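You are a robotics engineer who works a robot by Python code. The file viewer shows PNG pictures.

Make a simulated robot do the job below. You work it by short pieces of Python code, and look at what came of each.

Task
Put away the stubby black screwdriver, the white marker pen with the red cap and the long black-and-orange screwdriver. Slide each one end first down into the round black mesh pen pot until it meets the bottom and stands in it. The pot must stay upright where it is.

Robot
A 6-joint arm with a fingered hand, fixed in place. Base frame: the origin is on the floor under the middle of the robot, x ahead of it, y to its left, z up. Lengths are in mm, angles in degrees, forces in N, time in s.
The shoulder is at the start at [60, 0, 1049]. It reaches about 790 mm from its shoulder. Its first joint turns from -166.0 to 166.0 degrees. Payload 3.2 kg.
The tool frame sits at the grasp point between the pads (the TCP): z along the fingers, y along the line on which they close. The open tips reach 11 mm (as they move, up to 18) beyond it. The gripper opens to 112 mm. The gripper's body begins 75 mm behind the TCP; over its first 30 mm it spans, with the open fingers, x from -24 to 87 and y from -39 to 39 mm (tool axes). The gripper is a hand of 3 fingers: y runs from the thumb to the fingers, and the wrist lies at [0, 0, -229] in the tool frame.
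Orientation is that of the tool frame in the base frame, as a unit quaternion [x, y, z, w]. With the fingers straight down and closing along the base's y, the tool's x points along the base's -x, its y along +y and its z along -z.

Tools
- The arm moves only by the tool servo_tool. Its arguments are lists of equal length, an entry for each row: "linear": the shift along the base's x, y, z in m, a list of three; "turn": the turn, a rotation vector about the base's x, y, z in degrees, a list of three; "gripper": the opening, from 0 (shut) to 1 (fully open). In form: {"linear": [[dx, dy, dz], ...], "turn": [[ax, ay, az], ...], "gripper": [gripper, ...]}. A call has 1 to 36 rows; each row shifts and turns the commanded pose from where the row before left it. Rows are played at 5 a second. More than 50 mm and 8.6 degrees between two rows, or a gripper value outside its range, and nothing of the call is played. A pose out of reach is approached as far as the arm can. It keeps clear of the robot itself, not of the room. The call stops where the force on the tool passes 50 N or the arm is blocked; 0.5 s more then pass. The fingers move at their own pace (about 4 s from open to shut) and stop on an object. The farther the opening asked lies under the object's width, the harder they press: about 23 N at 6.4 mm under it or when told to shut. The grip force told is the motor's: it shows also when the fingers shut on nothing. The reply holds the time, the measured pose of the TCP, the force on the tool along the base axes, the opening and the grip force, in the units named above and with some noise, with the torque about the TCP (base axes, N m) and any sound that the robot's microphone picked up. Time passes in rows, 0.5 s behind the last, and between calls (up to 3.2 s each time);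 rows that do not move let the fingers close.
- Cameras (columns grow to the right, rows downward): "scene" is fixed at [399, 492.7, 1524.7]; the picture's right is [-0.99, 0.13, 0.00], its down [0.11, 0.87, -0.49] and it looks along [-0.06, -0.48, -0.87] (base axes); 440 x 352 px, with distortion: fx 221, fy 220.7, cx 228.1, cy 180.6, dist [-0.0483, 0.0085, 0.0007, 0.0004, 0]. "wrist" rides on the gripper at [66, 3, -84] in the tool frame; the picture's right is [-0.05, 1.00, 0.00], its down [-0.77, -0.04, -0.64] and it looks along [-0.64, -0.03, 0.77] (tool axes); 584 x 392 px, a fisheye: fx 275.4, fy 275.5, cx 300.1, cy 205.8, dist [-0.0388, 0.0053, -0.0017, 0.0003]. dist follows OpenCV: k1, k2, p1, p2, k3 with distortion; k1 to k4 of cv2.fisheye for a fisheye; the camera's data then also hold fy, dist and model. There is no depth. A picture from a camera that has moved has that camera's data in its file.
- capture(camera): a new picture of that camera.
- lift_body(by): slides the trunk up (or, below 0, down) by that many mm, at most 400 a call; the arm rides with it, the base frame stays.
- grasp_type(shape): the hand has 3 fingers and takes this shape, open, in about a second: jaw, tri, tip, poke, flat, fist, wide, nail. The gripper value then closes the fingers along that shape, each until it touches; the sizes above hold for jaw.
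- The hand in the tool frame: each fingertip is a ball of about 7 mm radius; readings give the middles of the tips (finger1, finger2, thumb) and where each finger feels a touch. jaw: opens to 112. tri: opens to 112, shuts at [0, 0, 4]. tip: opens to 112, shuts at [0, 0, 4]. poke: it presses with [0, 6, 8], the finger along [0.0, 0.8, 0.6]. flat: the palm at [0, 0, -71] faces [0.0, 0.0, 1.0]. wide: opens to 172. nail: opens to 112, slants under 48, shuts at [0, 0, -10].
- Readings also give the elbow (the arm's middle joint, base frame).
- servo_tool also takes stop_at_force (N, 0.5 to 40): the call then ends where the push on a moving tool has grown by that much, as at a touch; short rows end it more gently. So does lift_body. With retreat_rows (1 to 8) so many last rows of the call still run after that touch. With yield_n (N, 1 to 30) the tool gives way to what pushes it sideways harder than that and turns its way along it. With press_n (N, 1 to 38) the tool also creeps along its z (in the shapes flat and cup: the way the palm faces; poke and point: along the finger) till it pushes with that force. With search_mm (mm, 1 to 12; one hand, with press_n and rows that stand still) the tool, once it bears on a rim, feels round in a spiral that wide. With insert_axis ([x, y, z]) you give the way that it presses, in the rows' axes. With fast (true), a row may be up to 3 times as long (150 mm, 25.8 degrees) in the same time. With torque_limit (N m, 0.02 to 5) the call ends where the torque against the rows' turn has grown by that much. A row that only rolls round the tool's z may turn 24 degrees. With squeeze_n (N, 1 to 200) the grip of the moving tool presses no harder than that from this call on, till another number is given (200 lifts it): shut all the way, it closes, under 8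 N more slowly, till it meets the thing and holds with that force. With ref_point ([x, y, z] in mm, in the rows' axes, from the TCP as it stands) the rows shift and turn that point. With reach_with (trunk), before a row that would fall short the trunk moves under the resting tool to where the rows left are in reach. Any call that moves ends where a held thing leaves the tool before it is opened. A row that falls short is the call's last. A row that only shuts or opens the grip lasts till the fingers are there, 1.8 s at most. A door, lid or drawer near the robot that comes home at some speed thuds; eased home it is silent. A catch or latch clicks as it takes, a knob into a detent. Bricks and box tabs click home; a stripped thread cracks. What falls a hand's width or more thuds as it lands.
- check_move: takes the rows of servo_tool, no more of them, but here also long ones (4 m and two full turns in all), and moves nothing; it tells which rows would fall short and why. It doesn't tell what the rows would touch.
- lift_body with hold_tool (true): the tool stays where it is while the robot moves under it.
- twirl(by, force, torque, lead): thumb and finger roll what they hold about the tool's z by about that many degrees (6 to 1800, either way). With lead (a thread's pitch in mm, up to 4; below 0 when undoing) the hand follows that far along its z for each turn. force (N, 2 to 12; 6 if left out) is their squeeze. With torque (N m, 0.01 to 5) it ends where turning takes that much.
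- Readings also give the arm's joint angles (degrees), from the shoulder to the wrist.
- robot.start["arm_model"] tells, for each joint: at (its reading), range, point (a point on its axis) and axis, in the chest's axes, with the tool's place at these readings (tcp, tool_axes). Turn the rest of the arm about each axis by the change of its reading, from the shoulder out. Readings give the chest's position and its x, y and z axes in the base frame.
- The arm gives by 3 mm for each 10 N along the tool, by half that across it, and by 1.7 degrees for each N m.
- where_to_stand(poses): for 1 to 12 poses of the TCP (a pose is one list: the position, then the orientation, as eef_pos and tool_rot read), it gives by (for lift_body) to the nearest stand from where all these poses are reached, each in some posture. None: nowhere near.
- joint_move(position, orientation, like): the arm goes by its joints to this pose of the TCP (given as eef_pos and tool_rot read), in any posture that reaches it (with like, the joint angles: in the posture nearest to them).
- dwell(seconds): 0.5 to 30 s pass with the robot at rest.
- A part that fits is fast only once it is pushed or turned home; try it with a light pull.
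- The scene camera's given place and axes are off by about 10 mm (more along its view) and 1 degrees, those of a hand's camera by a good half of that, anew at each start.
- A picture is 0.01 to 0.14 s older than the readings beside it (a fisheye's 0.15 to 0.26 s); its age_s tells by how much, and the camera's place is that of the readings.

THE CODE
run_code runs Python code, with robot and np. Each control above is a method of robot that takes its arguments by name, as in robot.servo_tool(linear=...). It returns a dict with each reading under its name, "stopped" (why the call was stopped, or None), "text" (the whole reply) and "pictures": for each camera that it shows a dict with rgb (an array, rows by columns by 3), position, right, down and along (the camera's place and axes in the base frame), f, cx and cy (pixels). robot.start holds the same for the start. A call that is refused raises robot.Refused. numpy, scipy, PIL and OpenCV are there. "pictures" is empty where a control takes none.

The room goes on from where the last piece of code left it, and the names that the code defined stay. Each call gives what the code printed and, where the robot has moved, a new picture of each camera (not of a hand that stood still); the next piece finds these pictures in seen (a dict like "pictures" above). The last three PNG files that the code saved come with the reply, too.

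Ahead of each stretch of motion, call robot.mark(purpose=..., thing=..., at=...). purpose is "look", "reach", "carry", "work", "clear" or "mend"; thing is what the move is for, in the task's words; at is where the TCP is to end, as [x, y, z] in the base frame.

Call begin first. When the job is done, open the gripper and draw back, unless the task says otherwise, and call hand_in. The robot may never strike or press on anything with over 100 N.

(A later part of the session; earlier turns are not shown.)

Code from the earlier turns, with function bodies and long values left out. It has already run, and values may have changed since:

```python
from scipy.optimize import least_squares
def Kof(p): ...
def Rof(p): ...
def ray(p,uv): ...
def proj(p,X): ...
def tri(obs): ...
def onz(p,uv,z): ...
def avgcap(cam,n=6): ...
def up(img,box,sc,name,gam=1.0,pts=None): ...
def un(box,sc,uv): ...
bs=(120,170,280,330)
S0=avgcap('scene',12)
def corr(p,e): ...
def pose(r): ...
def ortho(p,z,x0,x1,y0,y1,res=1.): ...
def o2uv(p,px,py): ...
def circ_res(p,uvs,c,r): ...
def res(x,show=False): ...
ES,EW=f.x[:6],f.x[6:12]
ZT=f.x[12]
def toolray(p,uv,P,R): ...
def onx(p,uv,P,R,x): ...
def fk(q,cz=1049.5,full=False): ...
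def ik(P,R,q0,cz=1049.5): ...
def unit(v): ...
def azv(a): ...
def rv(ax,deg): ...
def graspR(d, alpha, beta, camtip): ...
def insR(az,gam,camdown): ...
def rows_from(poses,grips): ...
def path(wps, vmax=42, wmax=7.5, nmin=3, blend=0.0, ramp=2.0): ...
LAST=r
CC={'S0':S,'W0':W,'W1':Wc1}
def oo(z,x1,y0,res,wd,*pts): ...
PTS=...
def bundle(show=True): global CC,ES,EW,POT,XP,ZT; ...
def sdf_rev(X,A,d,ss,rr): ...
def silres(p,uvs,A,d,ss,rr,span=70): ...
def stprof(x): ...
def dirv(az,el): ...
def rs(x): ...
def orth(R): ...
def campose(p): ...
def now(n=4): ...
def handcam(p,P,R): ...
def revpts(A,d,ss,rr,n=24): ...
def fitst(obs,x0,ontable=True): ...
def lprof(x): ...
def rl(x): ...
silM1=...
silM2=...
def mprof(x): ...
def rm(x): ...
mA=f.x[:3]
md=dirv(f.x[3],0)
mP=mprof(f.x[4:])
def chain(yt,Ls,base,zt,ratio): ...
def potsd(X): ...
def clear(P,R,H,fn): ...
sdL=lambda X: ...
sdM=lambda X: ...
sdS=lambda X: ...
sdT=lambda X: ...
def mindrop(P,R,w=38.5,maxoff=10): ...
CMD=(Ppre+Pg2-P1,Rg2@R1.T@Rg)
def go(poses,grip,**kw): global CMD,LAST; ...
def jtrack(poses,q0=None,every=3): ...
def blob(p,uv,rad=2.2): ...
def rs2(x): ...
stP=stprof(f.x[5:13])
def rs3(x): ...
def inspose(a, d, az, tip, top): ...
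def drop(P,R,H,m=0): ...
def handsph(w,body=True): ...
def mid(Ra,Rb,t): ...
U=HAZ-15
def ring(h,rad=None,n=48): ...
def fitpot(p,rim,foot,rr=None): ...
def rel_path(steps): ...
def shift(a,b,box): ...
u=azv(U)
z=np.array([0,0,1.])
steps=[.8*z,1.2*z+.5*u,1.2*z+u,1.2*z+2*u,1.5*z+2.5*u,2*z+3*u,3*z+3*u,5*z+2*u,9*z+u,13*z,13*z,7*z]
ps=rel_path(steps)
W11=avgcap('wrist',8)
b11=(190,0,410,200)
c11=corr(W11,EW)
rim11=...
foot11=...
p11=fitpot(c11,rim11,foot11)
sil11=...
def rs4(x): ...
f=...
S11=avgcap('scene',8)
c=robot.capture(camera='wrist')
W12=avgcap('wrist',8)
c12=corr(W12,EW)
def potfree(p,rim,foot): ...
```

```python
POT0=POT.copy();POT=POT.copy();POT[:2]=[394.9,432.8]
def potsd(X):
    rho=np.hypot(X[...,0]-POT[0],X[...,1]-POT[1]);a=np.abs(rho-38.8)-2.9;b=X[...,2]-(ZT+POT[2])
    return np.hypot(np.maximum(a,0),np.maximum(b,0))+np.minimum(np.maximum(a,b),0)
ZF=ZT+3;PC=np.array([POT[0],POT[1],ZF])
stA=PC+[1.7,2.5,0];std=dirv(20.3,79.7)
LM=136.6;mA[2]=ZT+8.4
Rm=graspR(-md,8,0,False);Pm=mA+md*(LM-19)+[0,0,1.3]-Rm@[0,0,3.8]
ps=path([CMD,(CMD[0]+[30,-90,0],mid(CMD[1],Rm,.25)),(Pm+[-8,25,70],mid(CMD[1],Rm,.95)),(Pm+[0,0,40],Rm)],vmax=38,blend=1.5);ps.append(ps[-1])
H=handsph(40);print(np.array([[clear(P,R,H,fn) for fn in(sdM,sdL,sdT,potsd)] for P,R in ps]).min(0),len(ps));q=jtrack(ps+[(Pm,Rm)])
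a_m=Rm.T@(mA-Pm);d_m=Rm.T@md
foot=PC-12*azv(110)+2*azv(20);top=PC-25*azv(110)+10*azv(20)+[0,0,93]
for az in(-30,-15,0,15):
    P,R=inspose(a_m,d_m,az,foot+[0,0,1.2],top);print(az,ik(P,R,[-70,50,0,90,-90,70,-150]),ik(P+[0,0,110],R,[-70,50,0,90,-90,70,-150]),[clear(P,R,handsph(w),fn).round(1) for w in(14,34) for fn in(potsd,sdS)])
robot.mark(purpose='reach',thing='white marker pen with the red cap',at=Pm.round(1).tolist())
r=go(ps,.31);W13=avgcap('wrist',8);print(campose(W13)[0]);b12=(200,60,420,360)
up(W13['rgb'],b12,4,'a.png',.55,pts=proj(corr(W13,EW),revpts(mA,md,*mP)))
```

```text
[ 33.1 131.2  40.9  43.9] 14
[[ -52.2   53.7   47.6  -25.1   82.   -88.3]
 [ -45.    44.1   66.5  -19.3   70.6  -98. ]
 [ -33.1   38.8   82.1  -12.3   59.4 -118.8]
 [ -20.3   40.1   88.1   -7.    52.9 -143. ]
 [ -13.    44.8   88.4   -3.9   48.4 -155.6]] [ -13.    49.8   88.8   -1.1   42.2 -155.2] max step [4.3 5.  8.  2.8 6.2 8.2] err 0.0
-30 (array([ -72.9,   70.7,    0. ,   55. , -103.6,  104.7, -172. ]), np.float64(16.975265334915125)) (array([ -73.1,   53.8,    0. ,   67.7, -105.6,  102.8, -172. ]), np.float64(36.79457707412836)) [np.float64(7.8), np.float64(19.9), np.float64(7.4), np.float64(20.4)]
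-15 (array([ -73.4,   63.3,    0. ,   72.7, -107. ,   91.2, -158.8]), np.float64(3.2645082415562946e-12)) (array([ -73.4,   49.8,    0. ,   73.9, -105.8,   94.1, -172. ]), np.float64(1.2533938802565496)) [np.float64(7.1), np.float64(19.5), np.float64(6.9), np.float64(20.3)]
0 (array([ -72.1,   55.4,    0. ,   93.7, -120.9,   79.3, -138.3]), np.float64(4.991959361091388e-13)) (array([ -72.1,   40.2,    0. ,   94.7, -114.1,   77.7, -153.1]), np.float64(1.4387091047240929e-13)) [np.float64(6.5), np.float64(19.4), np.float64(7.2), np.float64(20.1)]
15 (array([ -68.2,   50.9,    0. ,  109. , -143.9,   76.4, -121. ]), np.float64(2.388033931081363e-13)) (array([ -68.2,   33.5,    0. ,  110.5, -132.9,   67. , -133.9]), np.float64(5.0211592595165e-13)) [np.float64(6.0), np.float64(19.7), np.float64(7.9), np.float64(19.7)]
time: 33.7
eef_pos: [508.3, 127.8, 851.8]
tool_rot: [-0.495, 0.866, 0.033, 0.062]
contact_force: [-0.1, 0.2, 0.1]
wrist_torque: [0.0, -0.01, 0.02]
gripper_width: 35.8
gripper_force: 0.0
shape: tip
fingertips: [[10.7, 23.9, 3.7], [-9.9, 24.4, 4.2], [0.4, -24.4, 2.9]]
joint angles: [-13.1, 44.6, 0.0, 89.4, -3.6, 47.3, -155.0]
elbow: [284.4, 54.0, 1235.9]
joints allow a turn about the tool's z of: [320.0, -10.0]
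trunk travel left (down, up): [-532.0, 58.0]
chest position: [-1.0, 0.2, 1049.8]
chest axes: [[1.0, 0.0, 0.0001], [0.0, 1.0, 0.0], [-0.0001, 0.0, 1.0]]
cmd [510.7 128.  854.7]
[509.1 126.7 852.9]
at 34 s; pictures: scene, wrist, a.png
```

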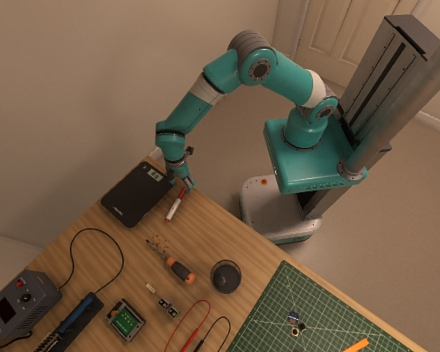

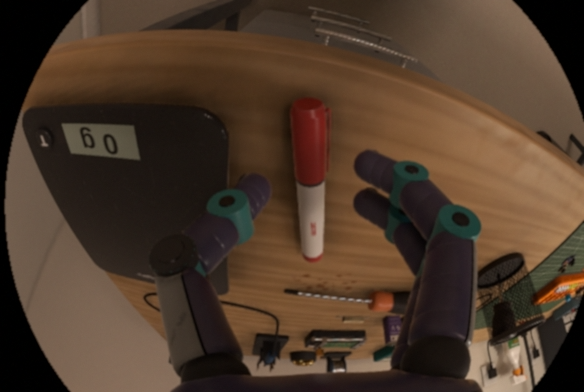

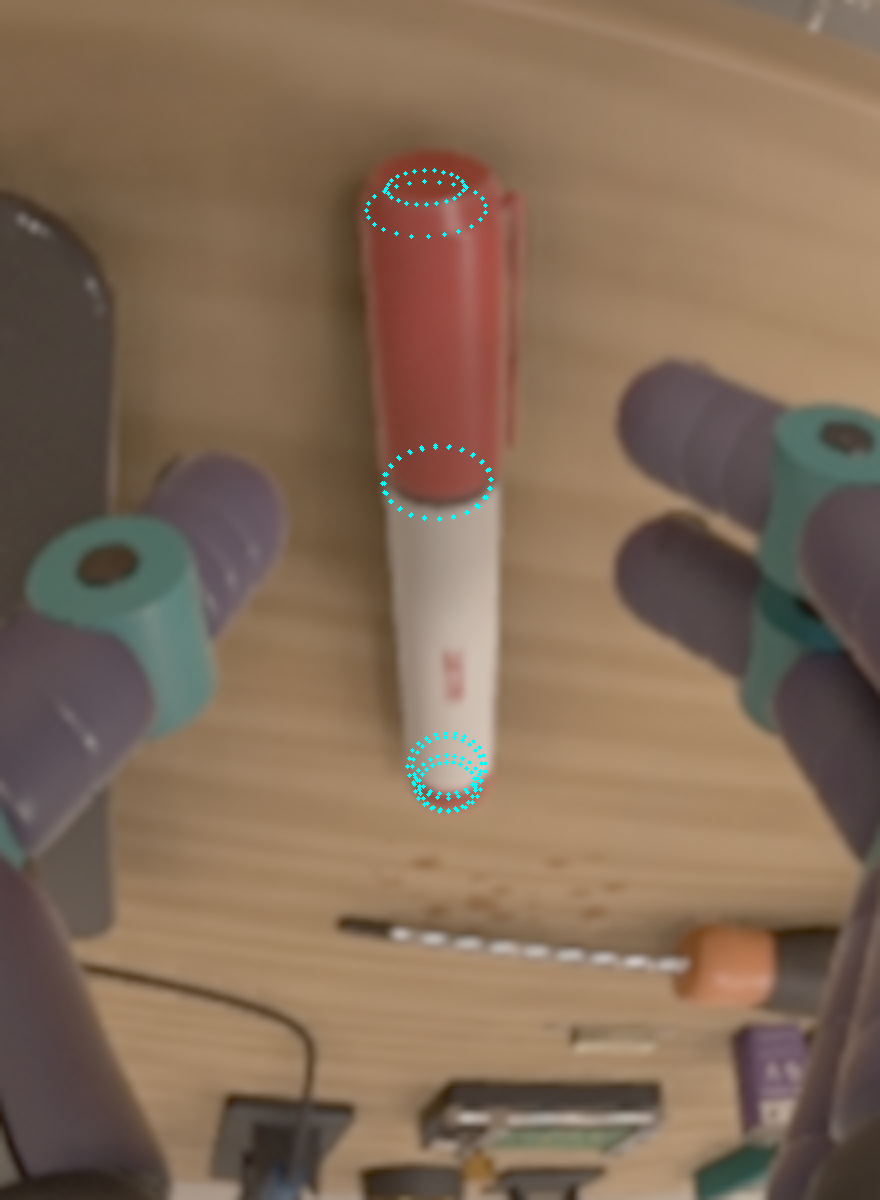

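```python
c13=corr(W13,EW);P13,R13=campose(W13)
up(W13['rgb'],(275,85,345,275),7,'a.png',.55)
sil13=[un(b12,4,x) for x in[(432,150),(395,158),(470,157),(366,190),(361,240),(499,190),(505,300),(368,340),(378,460),(504,465),(388,540),(501,540),(396,650),(498,650),(404,750),(494,750),(450,814),(420,803),(480,800)]]
def mprof(x): L,rb,rc=x;return [0,1,8,8.1,L-47,L-46.9,L-5,L],[rb-2,rb-1,rb-1,rb,rb,rc,rc-.4,rc-2.5]
def rm(x):
    A=x[:3];d=dirv(x[3],0.3);pr=mprof(x[4:7]);r=[]
    for c,uv,sg,o in[(CC['W1'],silM1,.7,0),(CC['W2'],silM2,.8,0),(c13,sil13,.35,x[7:10])]: r+=list(np.array(silres(c,uv,A+o,d,*pr,span=90))/sg)
    r.append((A[2]-x[5]-ZT)/.8);r+=list(x[7:10]/1.5);return np.array(r)
f=least_squares(rm,[570,230,810,240,137,8.5,9.2,.1,.1,.1],x_scale=1.,max_nfev=30);print(f.x,f.fun)
mA=f.x[:3]+f.x[7:10];md=dirv(f.x[3],.3);mP=mprof(f.x[4:7]);LM=f.x[4];print(mA,mA+LM*md)
print('table by lcd',[tri([(c13,uv),(CC['S0'],PTS[k][0]['S0']),(CC['W1'],PTS[k][0]['W1'])]) for k,uv in[('lcd1',(140,160)),('lcd2',(134,124.5)),('lcd3',(71,153))]],[XP[k] for k in('lcd1','lcd2','lcd3')])
Rm=graspR(-azv(f.x[3]),8,0,False);Pm=mA+md*(LM-20)+[0,0,.6]-Rm@[0,0,3.8];print(Pm,Pm-P13)
up(np.hstack([S0['rgb'][250:305,200:255],avgcap('scene',8)['rgb'][250:305,200:255]]),(0,0,110,55),12,'b.png',.5)
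```

```text
[570.3 229.7 809.5 239.6 135.8   8.6   9.1  -2.8  -3.1   2.9] [-0.2 -0.7 -0.1 -1.4 -0.5 -1.3 -1.2 -1.  -1.2 -1.  -1.2 -1.4  0.1 -0.3
 -0.8 -1.  -0.9 -1.6  0.4 -1.6 -1.4 -0.1  0.4  0.6  0.2  0.2 -0.1 -0.1
  0.8  0.5  1.   0.4  0.6  0.   0.2  0.   1.   0.6  1.   0.8  0.6  0.
  0.7 -0.3 -0.5 -1.9 -2.1  1.9]
[567.5 226.5 812.3] [498.8 109.4 813.1]
table by lcd [(array([596.1,  78.4, 817.9]), [1.1, 1.0, 0.2]), (array([581.7,  61.4, 815.2]), [1.3, 2.2, 2.5]), (array([640.1,  34.4, 819.3]), [0.7, 0.3, 0.4])] [array([594.4,  80.6, 819.7]), array([581. ,  65.1, 818.1]), array([639.7,  35. , 820.4])]
[508.7 126.2 817.3] [ -0.4  -0.6 -35.6]
at 34 s; pictures: a.png, b.png
```

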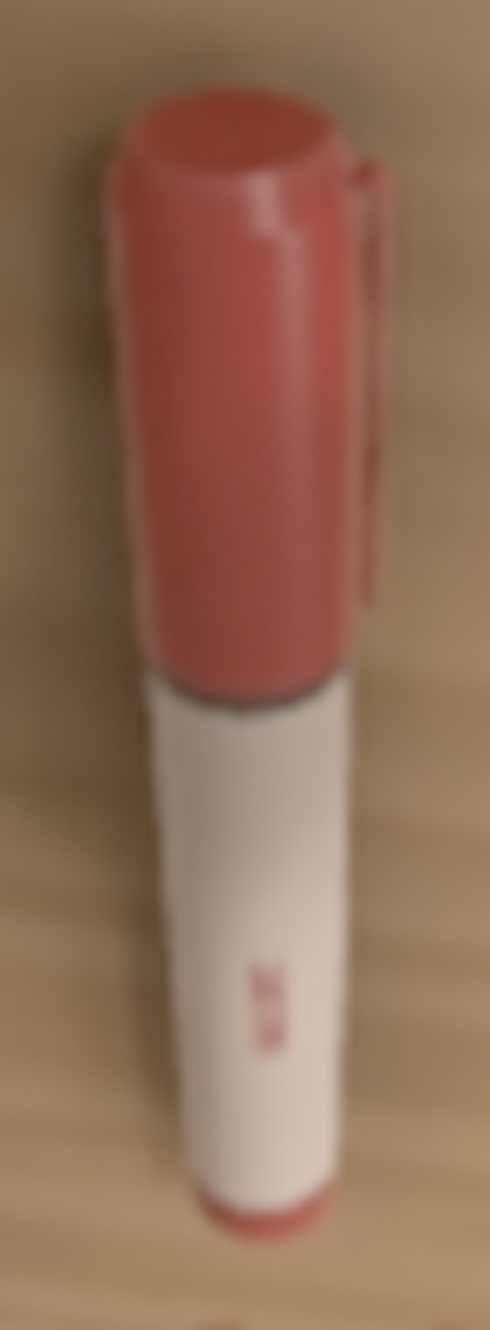

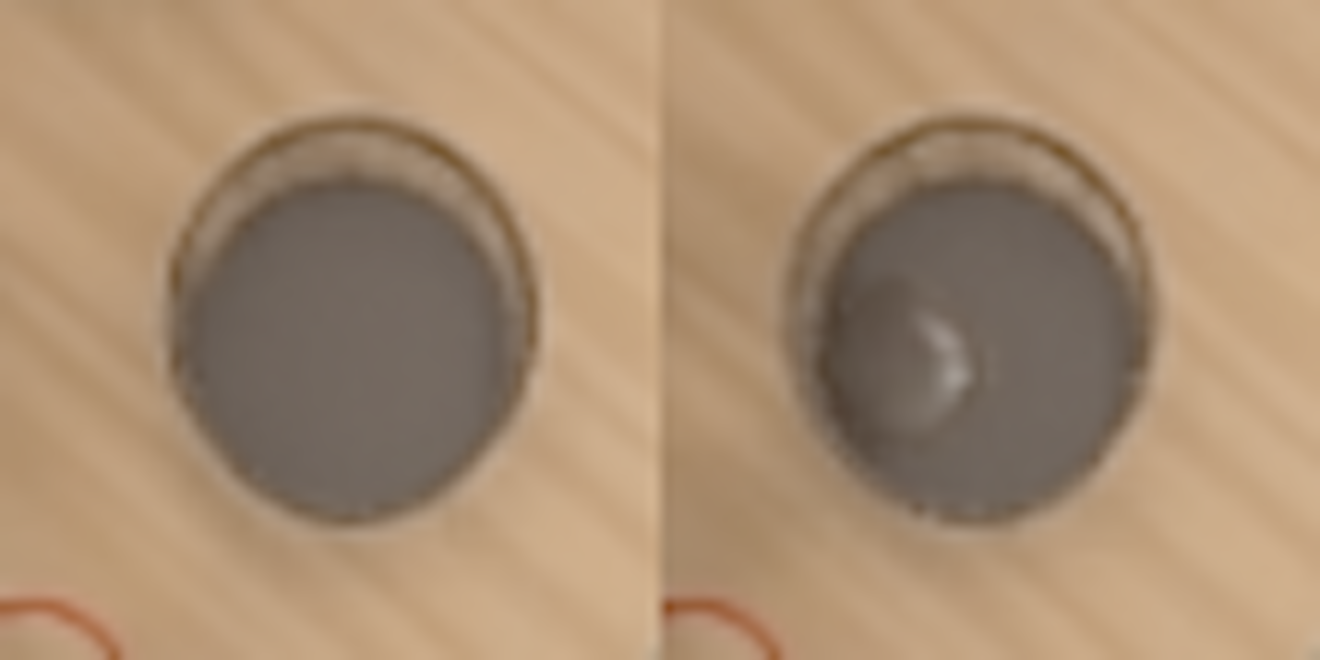

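```python
ps=path([CMD,(CMD[0]+[-.7,-.2,-37.5],CMD[1])],vmax=10);ps.append(ps[-1])
r=go(ps,.31);W14=avgcap('wrist',8);print(campose(W14)[0])
up(W14['rgb'],b12,4,'a.png',.55,pts=proj(corr(W14,EW),revpts(mA,md,*mP)))
```

```text
time: 35.2
eef_pos: [508.3, 128.0, 815.2]
tool_rot: [-0.495, 0.866, 0.033, 0.062]
contact_force: [-0.2, -0.2, 0.1]
wrist_torque: [0.03, 0.01, 0.01]
gripper_width: 35.8
gripper_force: 0.2
shape: tip
fingertips: [[10.7, 23.9, 3.7], [-9.9, 24.4, 4.2], [0.4, -24.4, 2.9]]
joint angles: [-13.1, 49.2, 0.0, 89.7, -1.1, 41.5, -154.7]
elbow: [300.2, 56.0, 1216.7]
joints allow a turn about the tool's z of: [320.0, -10.0]
trunk travel left (down, up): [-532.0, 58.0]
chest position: [-0.9, 0.2, 1049.8]
chest axes: [[1.0, 0.0, 0.0], [0.0, 1.0, -0.0001], [0.0, 0.0001, 1.0]]
cmd [510.  127.8 817.2]
[510.3 127.8 816.5]
at 35 s; pictures: scene, wrist, a.png
```

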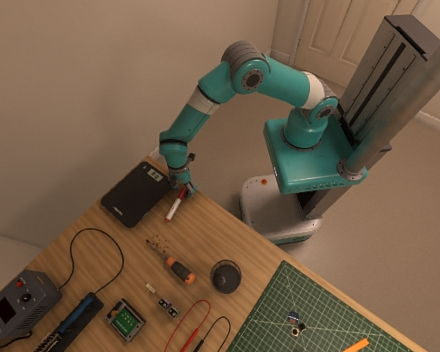

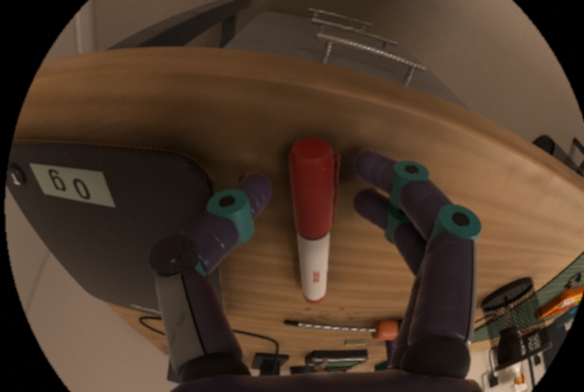

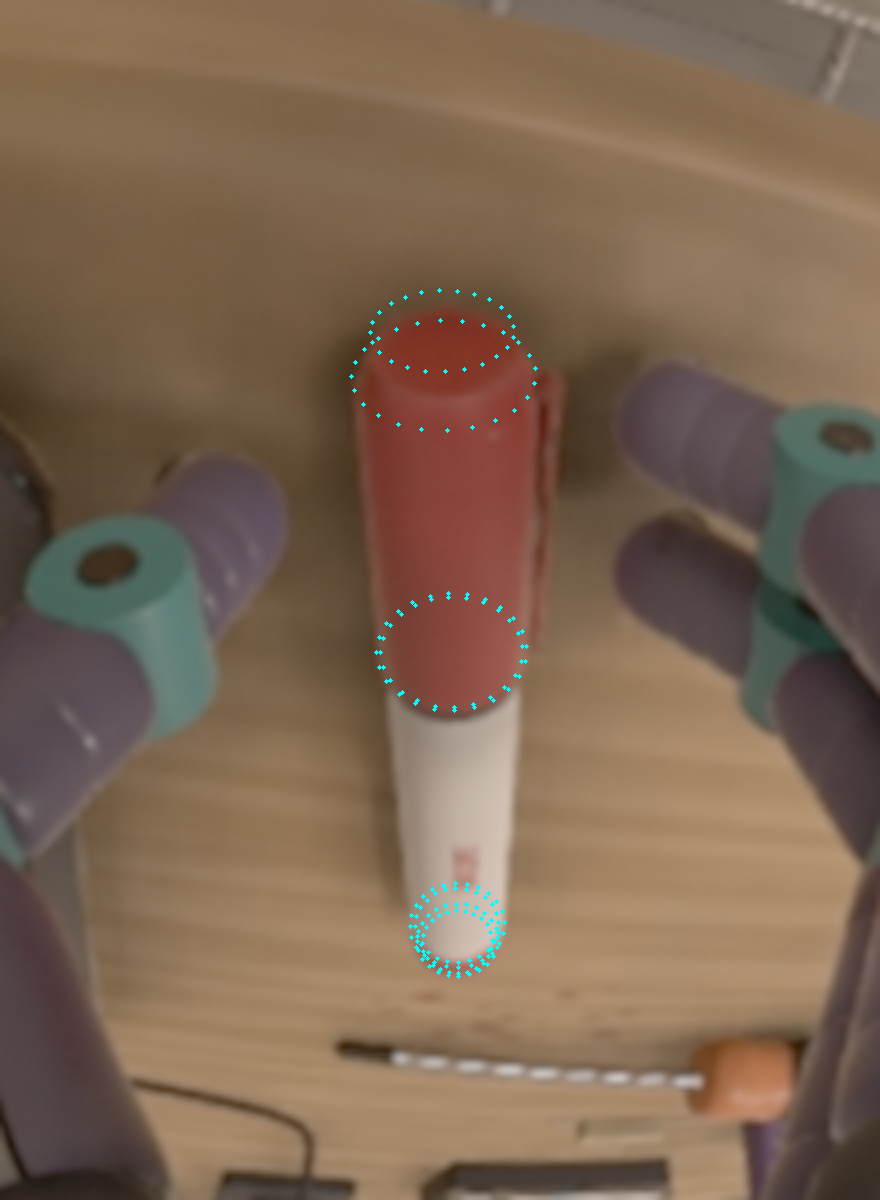

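```python
r=go(rel_path([[0,0,-.5],[0,0,0],[0,0,0]]),.07,squeeze_n=9);W15=avgcap('wrist',8);print(campose(W15)[0])
up(W15['rgb'],b12,4,'a.png',.55);b13=(465,265,575,385);up(W15['rgb'],b13,9,'b.png',.5)
```

```text
time: 36.6
eef_pos: [508.2, 127.9, 815.4]
tool_rot: [-0.495, 0.866, 0.033, 0.062]
contact_force: [0.6, -0.4, -0.2]
mean force: [0.25, -0.04, 0.26]
wrist_torque: [0.02, 0.0, 0.01]
gripper_width: 17.6
gripper_force: 8.7
shape: tip
fingertips: [[10.2, 14.1, 4.1], [-9.7, 15.2, 4.0], [-0.2, -15.1, 3.3]]
touch: [[10.1, 10.0, 4.1], [-10.9, 9.9, 5.0], [-0.4, -10.3, 4.0]]
joint angles: [-13.1, 49.2, 0.0, 89.8, -1.1, 41.5, -154.7]
elbow: [300.2, 56.0, 1216.7]
joints allow a turn about the tool's z of: [320.0, -10.0]
trunk travel left (down, up): [-532.0, 58.0]
chest position: [-0.9, 0.2, 1049.8]
chest axes: [[1.0, 0.0, 0.0], [0.0, 1.0, -0.0001], [0.0, 0.0001, 1.0]]
cmd [510.  127.8 816.7]
[510.3 127.7 816.7]
at 37 s; pictures: scene, wrist, a.png, b.png
```

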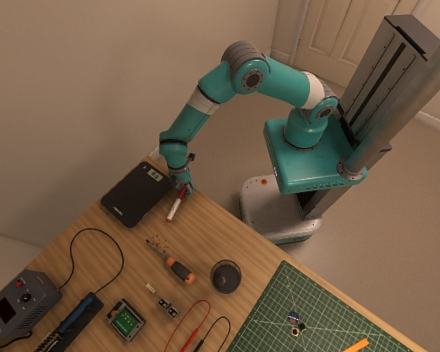

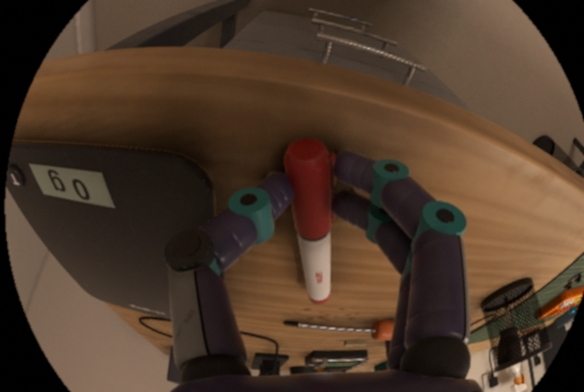

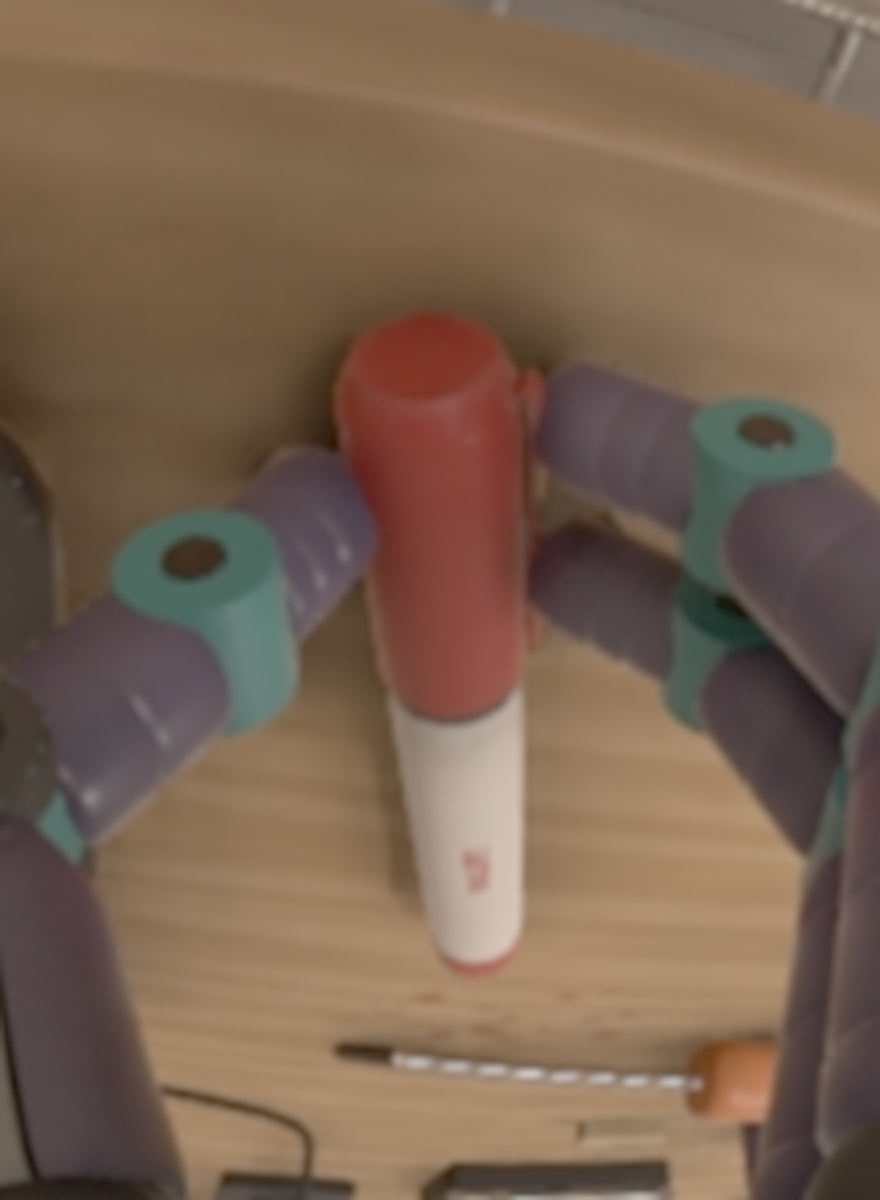

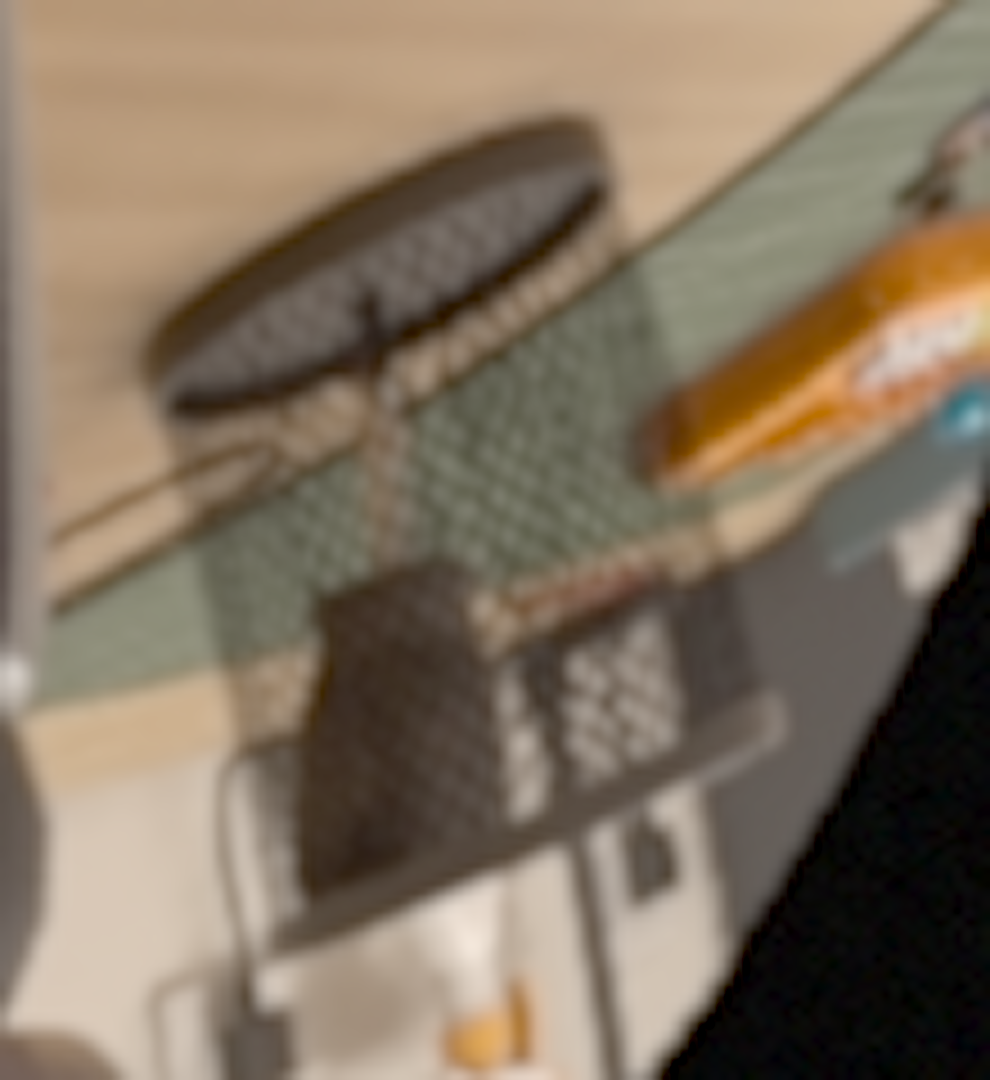

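```python
c15=corr(W15,EW);P15,R15=campose(W15)
sil15=[un(b12,4,x) for x in[(432,311),(380,325),(485,327),(335,400),(515,385),(372,610),(388,685),(525,660),(398,770),(525,770),(415,860),(524,860),(432,935),(524,920),(475,979),(445,965),(510,962)]]
def fitm(c,P,R,sil,extra=None):
    def rm(x):
        A=P+R@x[:3];d=R@unit([1,x[3],x[4]]);r=list(np.array(silres(c,sil,A,d,*mP,span=90))/.4)
        g=x[:3]+unit([1,x[3],x[4]])*(-x[0]);r.append((g[2]-4.5)/1.)
        if extra: r+=extra(A,d)
        return np.array(r)
    f=least_squares(rm,[-115,3,20,-.03,-.13],x_scale=[1,1,1,.01,.01]);print(f.fun);return f.x[:3],unit([1,f.x[3],f.x[4]])
a_m,d_m=fitm(c15,P15,R15,sil15,lambda A,d:[(d[2]-.005)/.008]);print(a_m,a_m+LM*d_m)
def tw(t,w,h=0): return PC+t*azv(110)+w*azv(20)+[0,0,h]
MAZ=0
Pf,Rf=inspose(a_m,d_m,MAZ,tw(-12.5,-1,1),tw(-23.5,7,93))
Pv,Rv=inspose(a_m,d_m,MAZ,tw(-15,-7,22),tw(-17,-5,115))
Ph,Rh=inspose(a_m,d_m,MAZ,tw(-14,-9,112),tw(-15,-8,205))
OM=revpts(a_m,d_m,np.linspace(0,LM,18),[7.6]+[8.7]*11+[9.2]*6,n=12)
def jpath(q0,q1,n=12):
    return [(lambda pr:(pr[0],orth(pr[1])))(fk(q0+(q1-q0)*t,LAST['chest position'][2])) for t in np.linspace(0,1,n)]
qa,_=ik(CMD[0]+[-5,5,70],CMD[1],LAST['joint angles']);qb,e=ik(Ph,Rh,[-72,40,0,95,-114,78,-153]);print(qa,qb,e)
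ps=path([CMD]+jpath(qa,qb),vmax=34,wmax=7.5,blend=1.2);ps.append(ps[-1]);H=handsph(17)
g=np.array([[potsd(P+OM@R.T).min(),clear(P,R,H,potsd),(P+OM@R.T)[:,2].min()-ZT,*P] for P,R in ps]);print(g,len(ps));q=jtrack(ps)
ps2=path([(Ph,Rh),(Pv,Rv),(Pf,Rf)],vmax=14,blend=.7);jtrack(ps2,q)
print(np.array([[potsd(P+OM@R.T).min(),sdS(P+OM@R.T).min(),clear(P,R,H,potsd),clear(P,R,H,sdS),clear(P,R,H,sdT)] for P,R in ps2]))
print(robot.check_move(**rows_from(ps+[(Pf,Rf)],.07))['text'])
```

```text
[ 0.  -0.5  0.3  0.4 -0.2 -0.7 -0.8 -0.2  1.1  0.7  0.8  0.2 -0.6  0.3
  0.2  0.2 -0.4 -0.1 -0.4]
[-114.8    5.3   20.8] [19.5 -1.4  1.4]
[ -13.8   40.5    0.    88.8   -5.9   52.9 -155.2] [ -76.1   43.5    0.    94.7 -120.2   88.1 -154.9] 2.4521506066069976e-13
[[ 214.8  241.     2.2  510.   127.8  816.7]
 [ 214.   240.2   10.4  509.4  128.4  824.9]
 [ 211.6  238.1   35.1  507.6  130.2  849.6]
 [ 203.5  234.    57.4  503.   133.6  873.7]
 [ 188.   227.5   61.8  494.8  138.8  883.1]
 [ 168.8  219.    52.4  484.4  144.9  881.5]
 [ 152.9  208.8   42.2  475.   150.5  879.9]
 [ 141.3  192.4   33.7  467.6  155.5  879.8]
 [ 132.9  177.2   26.5  461.6  160.5  881. ]
 [ 127.3  163.5   21.1  457.5  165.8  883.7]
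 [ 123.7  150.8   17.3  454.8  172.   887.7]
 [ 120.9  139.2   15.3  453.3  179.4  893.1]
 [ 118.5  128.4   15.2  452.9  188.5  900. ]
 [ 115.5  118.6   16.8  453.   199.4  908. ]
 [ 111.   109.5   20.4  453.4  212.6  917.4]
 [ 105.1  101.8   25.5  453.4  227.9  927.7]
 [  96.6   95.3   32.5  452.5  245.7  939.2]
 [  85.9   90.8   41.   450.3  265.7  951.5]
 [  72.3   88.7   50.9  446.3  287.9  964.5]
 [  55.7   89.4   62.2  439.9  312.   978.1]
 [  36.2   93.    74.7  430.9  337.5  992.1]
 [  13.8   99.5   87.8  418.8  363.7 1006.2]
 [   5.5  105.4  101.4  404.6  389.7 1019.9]
 [  17.1  114.5  111.7  392.7  408.9 1030. ]
 [  22.6  117.8  115.2  388.7  415.4 1033.3]
 [  22.6  117.8  115.2  388.7  415.4 1033.3]] 26
[[ -13.    49.4   89.    -1.1   42.3 -155.2]
 [ -14.4   42.    89.1   -6.5   51.3 -155. ]
 [ -22.6   40.9   89.5  -22.2   57.9 -155.1]
 [ -32.    41.4   90.4  -39.4   63.2 -155. ]
 [ -41.6   41.8   91.3  -56.8   68.6 -154.9]
 [ -51.2   42.3   92.2  -74.3   74.  -154.8]
 [ -60.9   42.7   93.3  -91.9   79.4 -154.7]
 [ -70.4   43.1   94.3 -109.3   84.8 -154.6]
 [ -76.1   43.5   94.7 -120.2   88.1 -154.9]] [ -76.1   43.5   94.7 -120.2   88.1 -154.9] max step [3.2 3.3 0.4 5.9 4.3 0.1] err 0.0
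[[ -76.1   43.6   94.7 -120.2   88.1 -154.9]
 [ -75.9   46.9   94.8 -121.2   88.1 -151.2]
 [ -75.6   52.2   94.1 -122.5   88.1 -146.3]
 [ -74.    55.8   93.3 -121.9   83.9 -140. ]] [ -72.6   55.8   93.4 -120.7   80.  -136.7] max step [1.2 1.9 0.5 1.1 3.3 3. ] err 0.0
[[ 22.3  21.4 117.5 121.4 193.6]
 [ 19.6  18.5 114.2 118.2 190.4]
 [ 13.1  11.  104.5 108.8 180.8]
 [ 10.6   5.6  91.5  96.4 168.1]
 [ 10.5   3.9  78.5  84.  155.3]
 [ 10.4   2.1  65.5  71.8 142.5]
 [ 10.4   2.2  52.5  60.  129.7]
 [ 10.2   2.2  39.5  48.6 116.9]
 [  9.8   1.3  26.9  38.1 105.8]
 [  7.8  -0.7  15.5  27.4  99.3]
 [  4.7  -1.6   7.3  20.2  95.2]
 [  2.6  -1.1   4.5  17.9  93.9]]
every row is in reach
fingertips at the last pose, as now bent (base frame): [[413.0, 396.0, 927.0], [408.0, 397.0, 908.0], [410.0, 426.0, 922.0]]
at 37 s; pictures: scene, wrist
```

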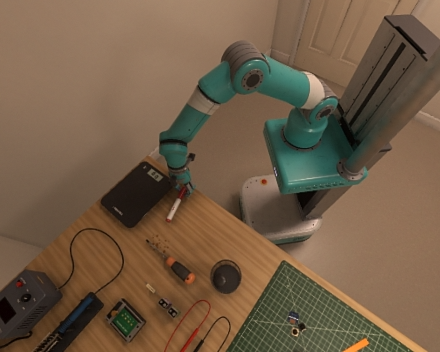

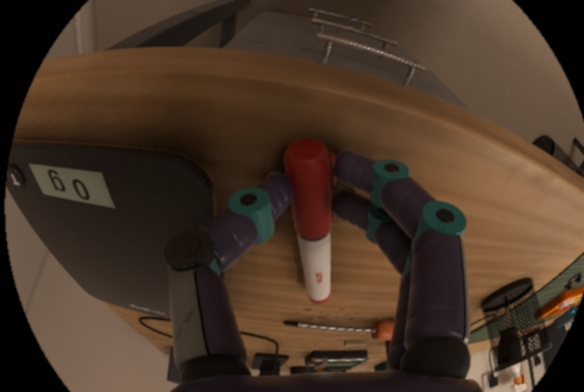

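```python
Ph,Rh=inspose(a_m,d_m,MAZ,tw(-15,-12,108),tw(-19,-9,201))
qa,_=ik(CMD[0]+[-3,3,45],CMD[1],LAST['joint angles']);qb,e=ik(Ph,Rh,[-72,40,0,95,-114,78,-153])
jp=jpath(qa,qb,16);jp=[(P+[0,0,70*np.sin(np.pi*t)**.85],R) for (P,R),t in zip(jp,np.linspace(0,.99999,16))];jp[-1]=(Ph,Rh)
ps=path([CMD]+jp,vmax=34,wmax=7.8,blend=1.2);ps.append(ps[-1])
g=np.array([[potsd(P+OM@R.T).min(),clear(P,R,H,potsd),(P+OM@R.T)[:,2].min()-ZT,*P] for P,R in ps]);print(g[::2],g.min(0),len(ps));q=jtrack(ps,every=30)
chk=robot.check_move(**rows_from(ps,.07))['text'];print(chk)
if chk.startswith('every') and g[:,0].min()>12:
    robot.mark(purpose='carry',thing='white marker pen with the red cap',at=Pf.round(1).tolist())
    r=go(ps,.07);W16=avgcap('wrist',8);print(campose(W16)[0]);c16=corr(W16,EW);P16,R16=campose(W16);b14=(220,130,420,370)
    up(W16['rgb'],b14,5,'a.png',.55,pts=proj(c16,np.vstack([ring(POT[2]),ring(POT[4]),P16+revpts(a_m,d_m,*mP,n=12)@R16.T])))
```

```text
[[ 214.8  241.     2.2  510.   127.8  816.7]
 [ 209.3  237.2   32.5  506.6  130.7  847.7]
 [ 171.6  220.9   53.5  486.7  143.7  880.9]
 [ 139.9  202.9   57.5  467.5  156.2  902.1]
 [ 124.3  182.7   62.   456.   167.6  923.5]
 [ 117.6  167.5   67.7  451.2  182.3  945. ]
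 [ 111.7  154.6   74.7  450.8  204.1  965.9]
 [  99.8  142.5   82.7  450.9  235.3  985.3]
 [  77.5  131.1   91.4  446.5  276.7 1002.5]
 [  42.9  122.3  100.5  433.1  327.  1016.9]
 [  12.7  113.1  108.3  407.1  382.5 1026.8]
 [  17.5  113.2  110.6  389.8  410.7 1029. ]] [ 12.7 112.7   2.2 389.8 127.8 816.7] 24
[[ -13.    49.4   89.    -1.1   42.3 -155.2]] [ -75.6   42.5   96.1 -118.7   85.8 -152.6] max step [3.4 3.  0.9 6.7 4.6 2.3] err 0.0
every row is in reach
fingertips at the last pose, as now bent (base frame): [[395.0, 396.0, 1036.0], [391.0, 397.0, 1017.0], [392.0, 426.0, 1029.0]]
time: 41.6
eef_pos: [388.4, 414.5, 1028.7]
tool_rot: [0.769, -0.026, 0.638, -0.03]
contact_force: [0.3, 0.2, -0.3]
wrist_torque: [0.0, -0.01, 0.01]
gripper_width: 15.0
gripper_force: 6.4
shape: tip
fingertips: [[10.2, 14.1, 4.1], [-10.3, 13.6, 4.1], [0.2, -13.9, 2.6]]
touch: [[10.2, 10.2, 5.5], [-8.4, 10.3, 9.5], [1.2, -9.3, 5.4]]
joint angles: [-75.9, 42.6, 0.0, 95.9, -118.9, 85.9, -152.6]
elbow: [118.7, 218.5, 1243.4]
joints allow a turn about the tool's z of: [320.0, -20.0]
trunk travel left (down, up): [-532.0, 58.0]
chest position: [-1.0, 0.1, 1049.8]
chest axes: [[1.0, 0.0, 0.0001], [0.0, 1.0, 0.0], [-0.0001, 0.0, 1.0]]
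cmd [ 389.8  410.7 1029. ]
[ 387.6  415.3 1029.2]
at 42 s; pictures: scene, wrist, a.png
```

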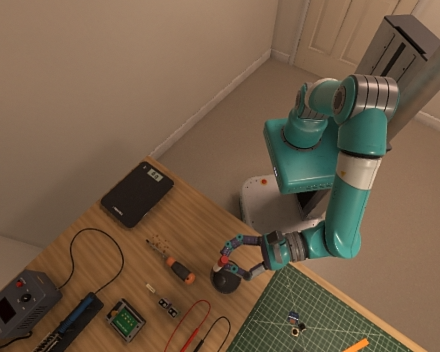

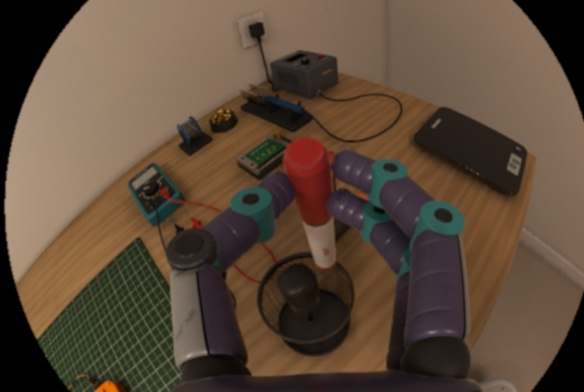

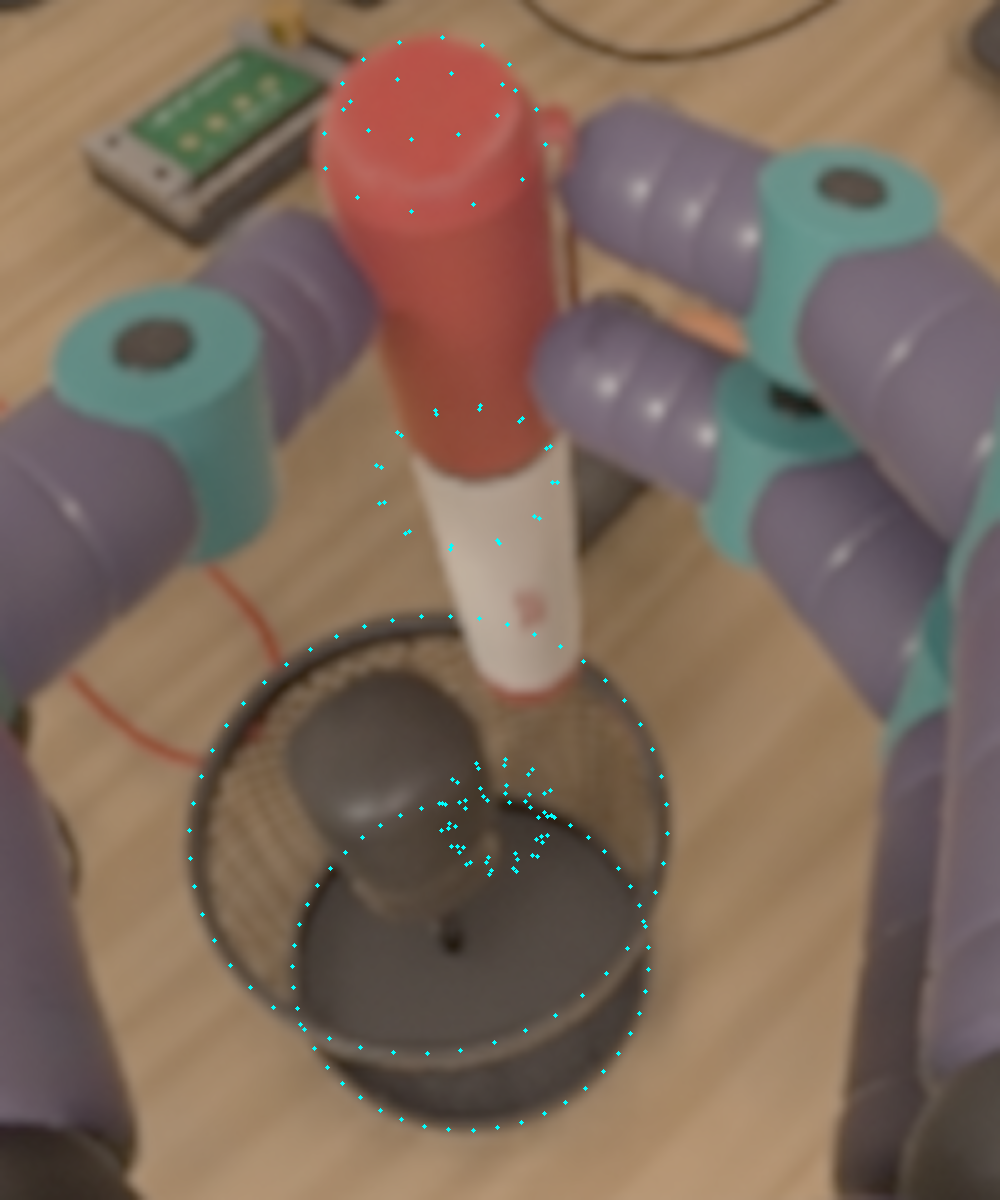

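```python
sil16=[un(b14,5,x) for x in[(430,36),(360,62),(495,55),(313,145),(535,110),(325,205),(548,220),(385,360),(413,455),(569,460),(440,560),(579,560),(468,650),(582,650),(528,705),(492,693),(563,690)]]
def fitm2(c,P,R,sil,x0,capend=19.5,junction=None):
    def rm(x):
        dt=unit([1,x[3],x[4]]);A=P+R@x[:3];d=R@dt;r=list(np.array(silres(c,sil,A,d,*mP,span=90))/.4)
        r.append(((x[:3]+LM*dt)[0]-capend)/.7);return np.array(r)
    f=least_squares(rm,x0,x_scale=[1,1,1,.01,.01]);print(f.fun);return f.x[:3],unit([1,f.x[3],f.x[4]])
a_m,d_m=fitm2(c16,P16,R16,sil16,[-108,9,45,-.07,-.35]);print(a_m,a_m+LM*d_m,'foot now',P16+R16@a_m-PC)
rim16=[un(b14,5,x) for x in[(192,840),(210,755),(262,683),(335,637),(420,618),(605,680),(652,750),(668,830),(650,905),(605,975),(530,1032),(430,1057),(340,1043),(255,988),(205,915)]]
foot16=[un(b14,5,x) for x in[(294,970),(305,910),(335,868),(540,806),(600,845),(640,905),(648,990),(615,1070),(545,1120),(470,1131),(385,1110),(335,1070)]]
p16=fitpot(c16,rim16,foot16)
sil=[un(b14,5,x) for x in[(288,760),(305,710),(350,676),(400,668),(445,685),(478,735),(492,790),(495,870),(465,905),(410,918),(365,895),(320,830),(298,795)]]
def rs4(x):
    A=x[:3];d=dirv(*x[3:5]);return np.r_[np.array(silres(c16,sil,A,d,*stP))/.8,(proj(c16,A)[0]-un(b14,5,(453,950)))/.7,(x[2]-(p16[2]-POT[2]+3))]
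f=least_squares(rs4,[396,435,804,20,79],diff_step=1e-4);print(f.x,'tip rel',f.x[:3]-p16[:3],'top rel',f.x[:3]+88*dirv(*f.x[3:5])-p16[:3])
```

```text
[-0.2 -0.5  0.3  1.  -0.4  0.9 -0.8 -2.2 -1.  -0.   0.4  0.9  0.5  0.2
 -0.2  0.8 -0.4 -0.1]
[-106.8   11.3   47.9] [19.4 -1.9 -0.4] foot now [ 19.8 -19.4 110.5]
[394.6 432.4 897.4 808.3] [-0.2  0.3  0.5  0.2 -0.2 -0.3 -0.6 -0.3 -0.6 -0.4  0.2  0.5  0.2 -0.5
 -0.2  0.   0.3 -0.4  0.9  0.2 -0.   0.1  1.2  1.   0.  -0.4 -0.7]
[398.5 436.1 804.2  17.1  80.9] tip rel [  3.9   3.8 -93.3] top rel [17.1  7.9 -6.4]
at 42 s; pictures: none, as the robot has not moved
```

```python
POT[:2]=[394.7,432.5];PC=np.array([POT[0],POT[1],ZF]);stA=PC+[2.8,3.1,0];std=unit([14,4.8,86.8])
OM=revpts(a_m,d_m,np.linspace(0,LM,18),[7.6]+[8.7]*11+[9.2]*6,n=12)
Ph,Rh=inspose(a_m,d_m,MAZ,tw(-15,-12,104),tw(-18,-9,197))
Pv,Rv=inspose(a_m,d_m,MAZ,tw(-15,-10,20),tw(-20,-6,113))
ps=path([(P16,R16),(Ph,Rh),(Pv,Rv)],vmax=16,wmax=4,blend=.8);ps.append(ps[-1]);jtrack(ps,every=30)
g=np.array([[potsd(P+OM@R.T).min(),sdS(P+OM@R.T).min(),clear(P,R,H,potsd)] for P,R in ps]);print(g.T)
if g.min()>3.5:
    r=go(ps,.07);W17=avgcap('wrist',8);print(campose(W17)[0],Pv);c17=corr(W17,EW);P17,R17=campose(W17)
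    up(W17['rgb'],(200,120,400,360),5,'a.png',.55,pts=proj(c17,np.vstack([ring(POT[2]),ring(POT[4]),P17+revpts(a_m,d_m,*mP,n=12)@R17.T])))
```

```text
[[ -76.    42.8   95.4 -118.7   85.8 -152.7]] [ -73.3   47.7   95.4 -107.9   71.1 -142.7] max step [0.6 1.9 0.6 4.7 3.5 2.7] err 0.0
[[ 17.7  17.3  16.4  16.   14.4   9.4   8.3   8.2   8.1   7.7   7.5   7.3
    7.3]
 [ 18.8  18.1  16.5  15.3  15.2  10.6   7.6   5.8   5.3   4.8   4.9   4.5
    4.5]
 [113.1 113.  112.1 110.9 108.9  99.9  85.1  70.1  55.1  40.1  28.8  25.
   25. ]]
time: 44.1
eef_pos: [391.2, 406.9, 941.2]
tool_rot: [0.838, -0.052, 0.542, -0.041]
contact_force: [0.1, 0.7, 0.2]
wrist_torque: [0.0, -0.04, -0.02]
gripper_width: 15.0
gripper_force: 6.3
shape: tip
fingertips: [[10.2, 14.1, 4.1], [-10.3, 13.6, 4.1], [0.2, -13.9, 2.6]]
touch: [[9.8, 9.3, 4.7], [-8.6, 9.6, 9.2], [1.3, -9.1, 3.9]]
joint angles: [-73.1, 47.4, 0.0, 96.2, -108.4, 71.2, -142.3]
elbow: [130.3, 228.9, 1224.8]
joints allow a turn about the tool's z of: [310.0, -30.0]
trunk travel left (down, up): [-532.0, 58.0]
chest position: [-0.9, 0.3, 1049.8]
chest axes: [[1.0, 0.0, 0.0], [0.0, 1.0, -0.0002], [0.0, 0.0002, 1.0]]
cmd [393.  406.3 941.6]
[392.  409.7 940.7] [390.8 410.9 941.8]
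at 44 s; pictures: scene, wrist, a.png
```

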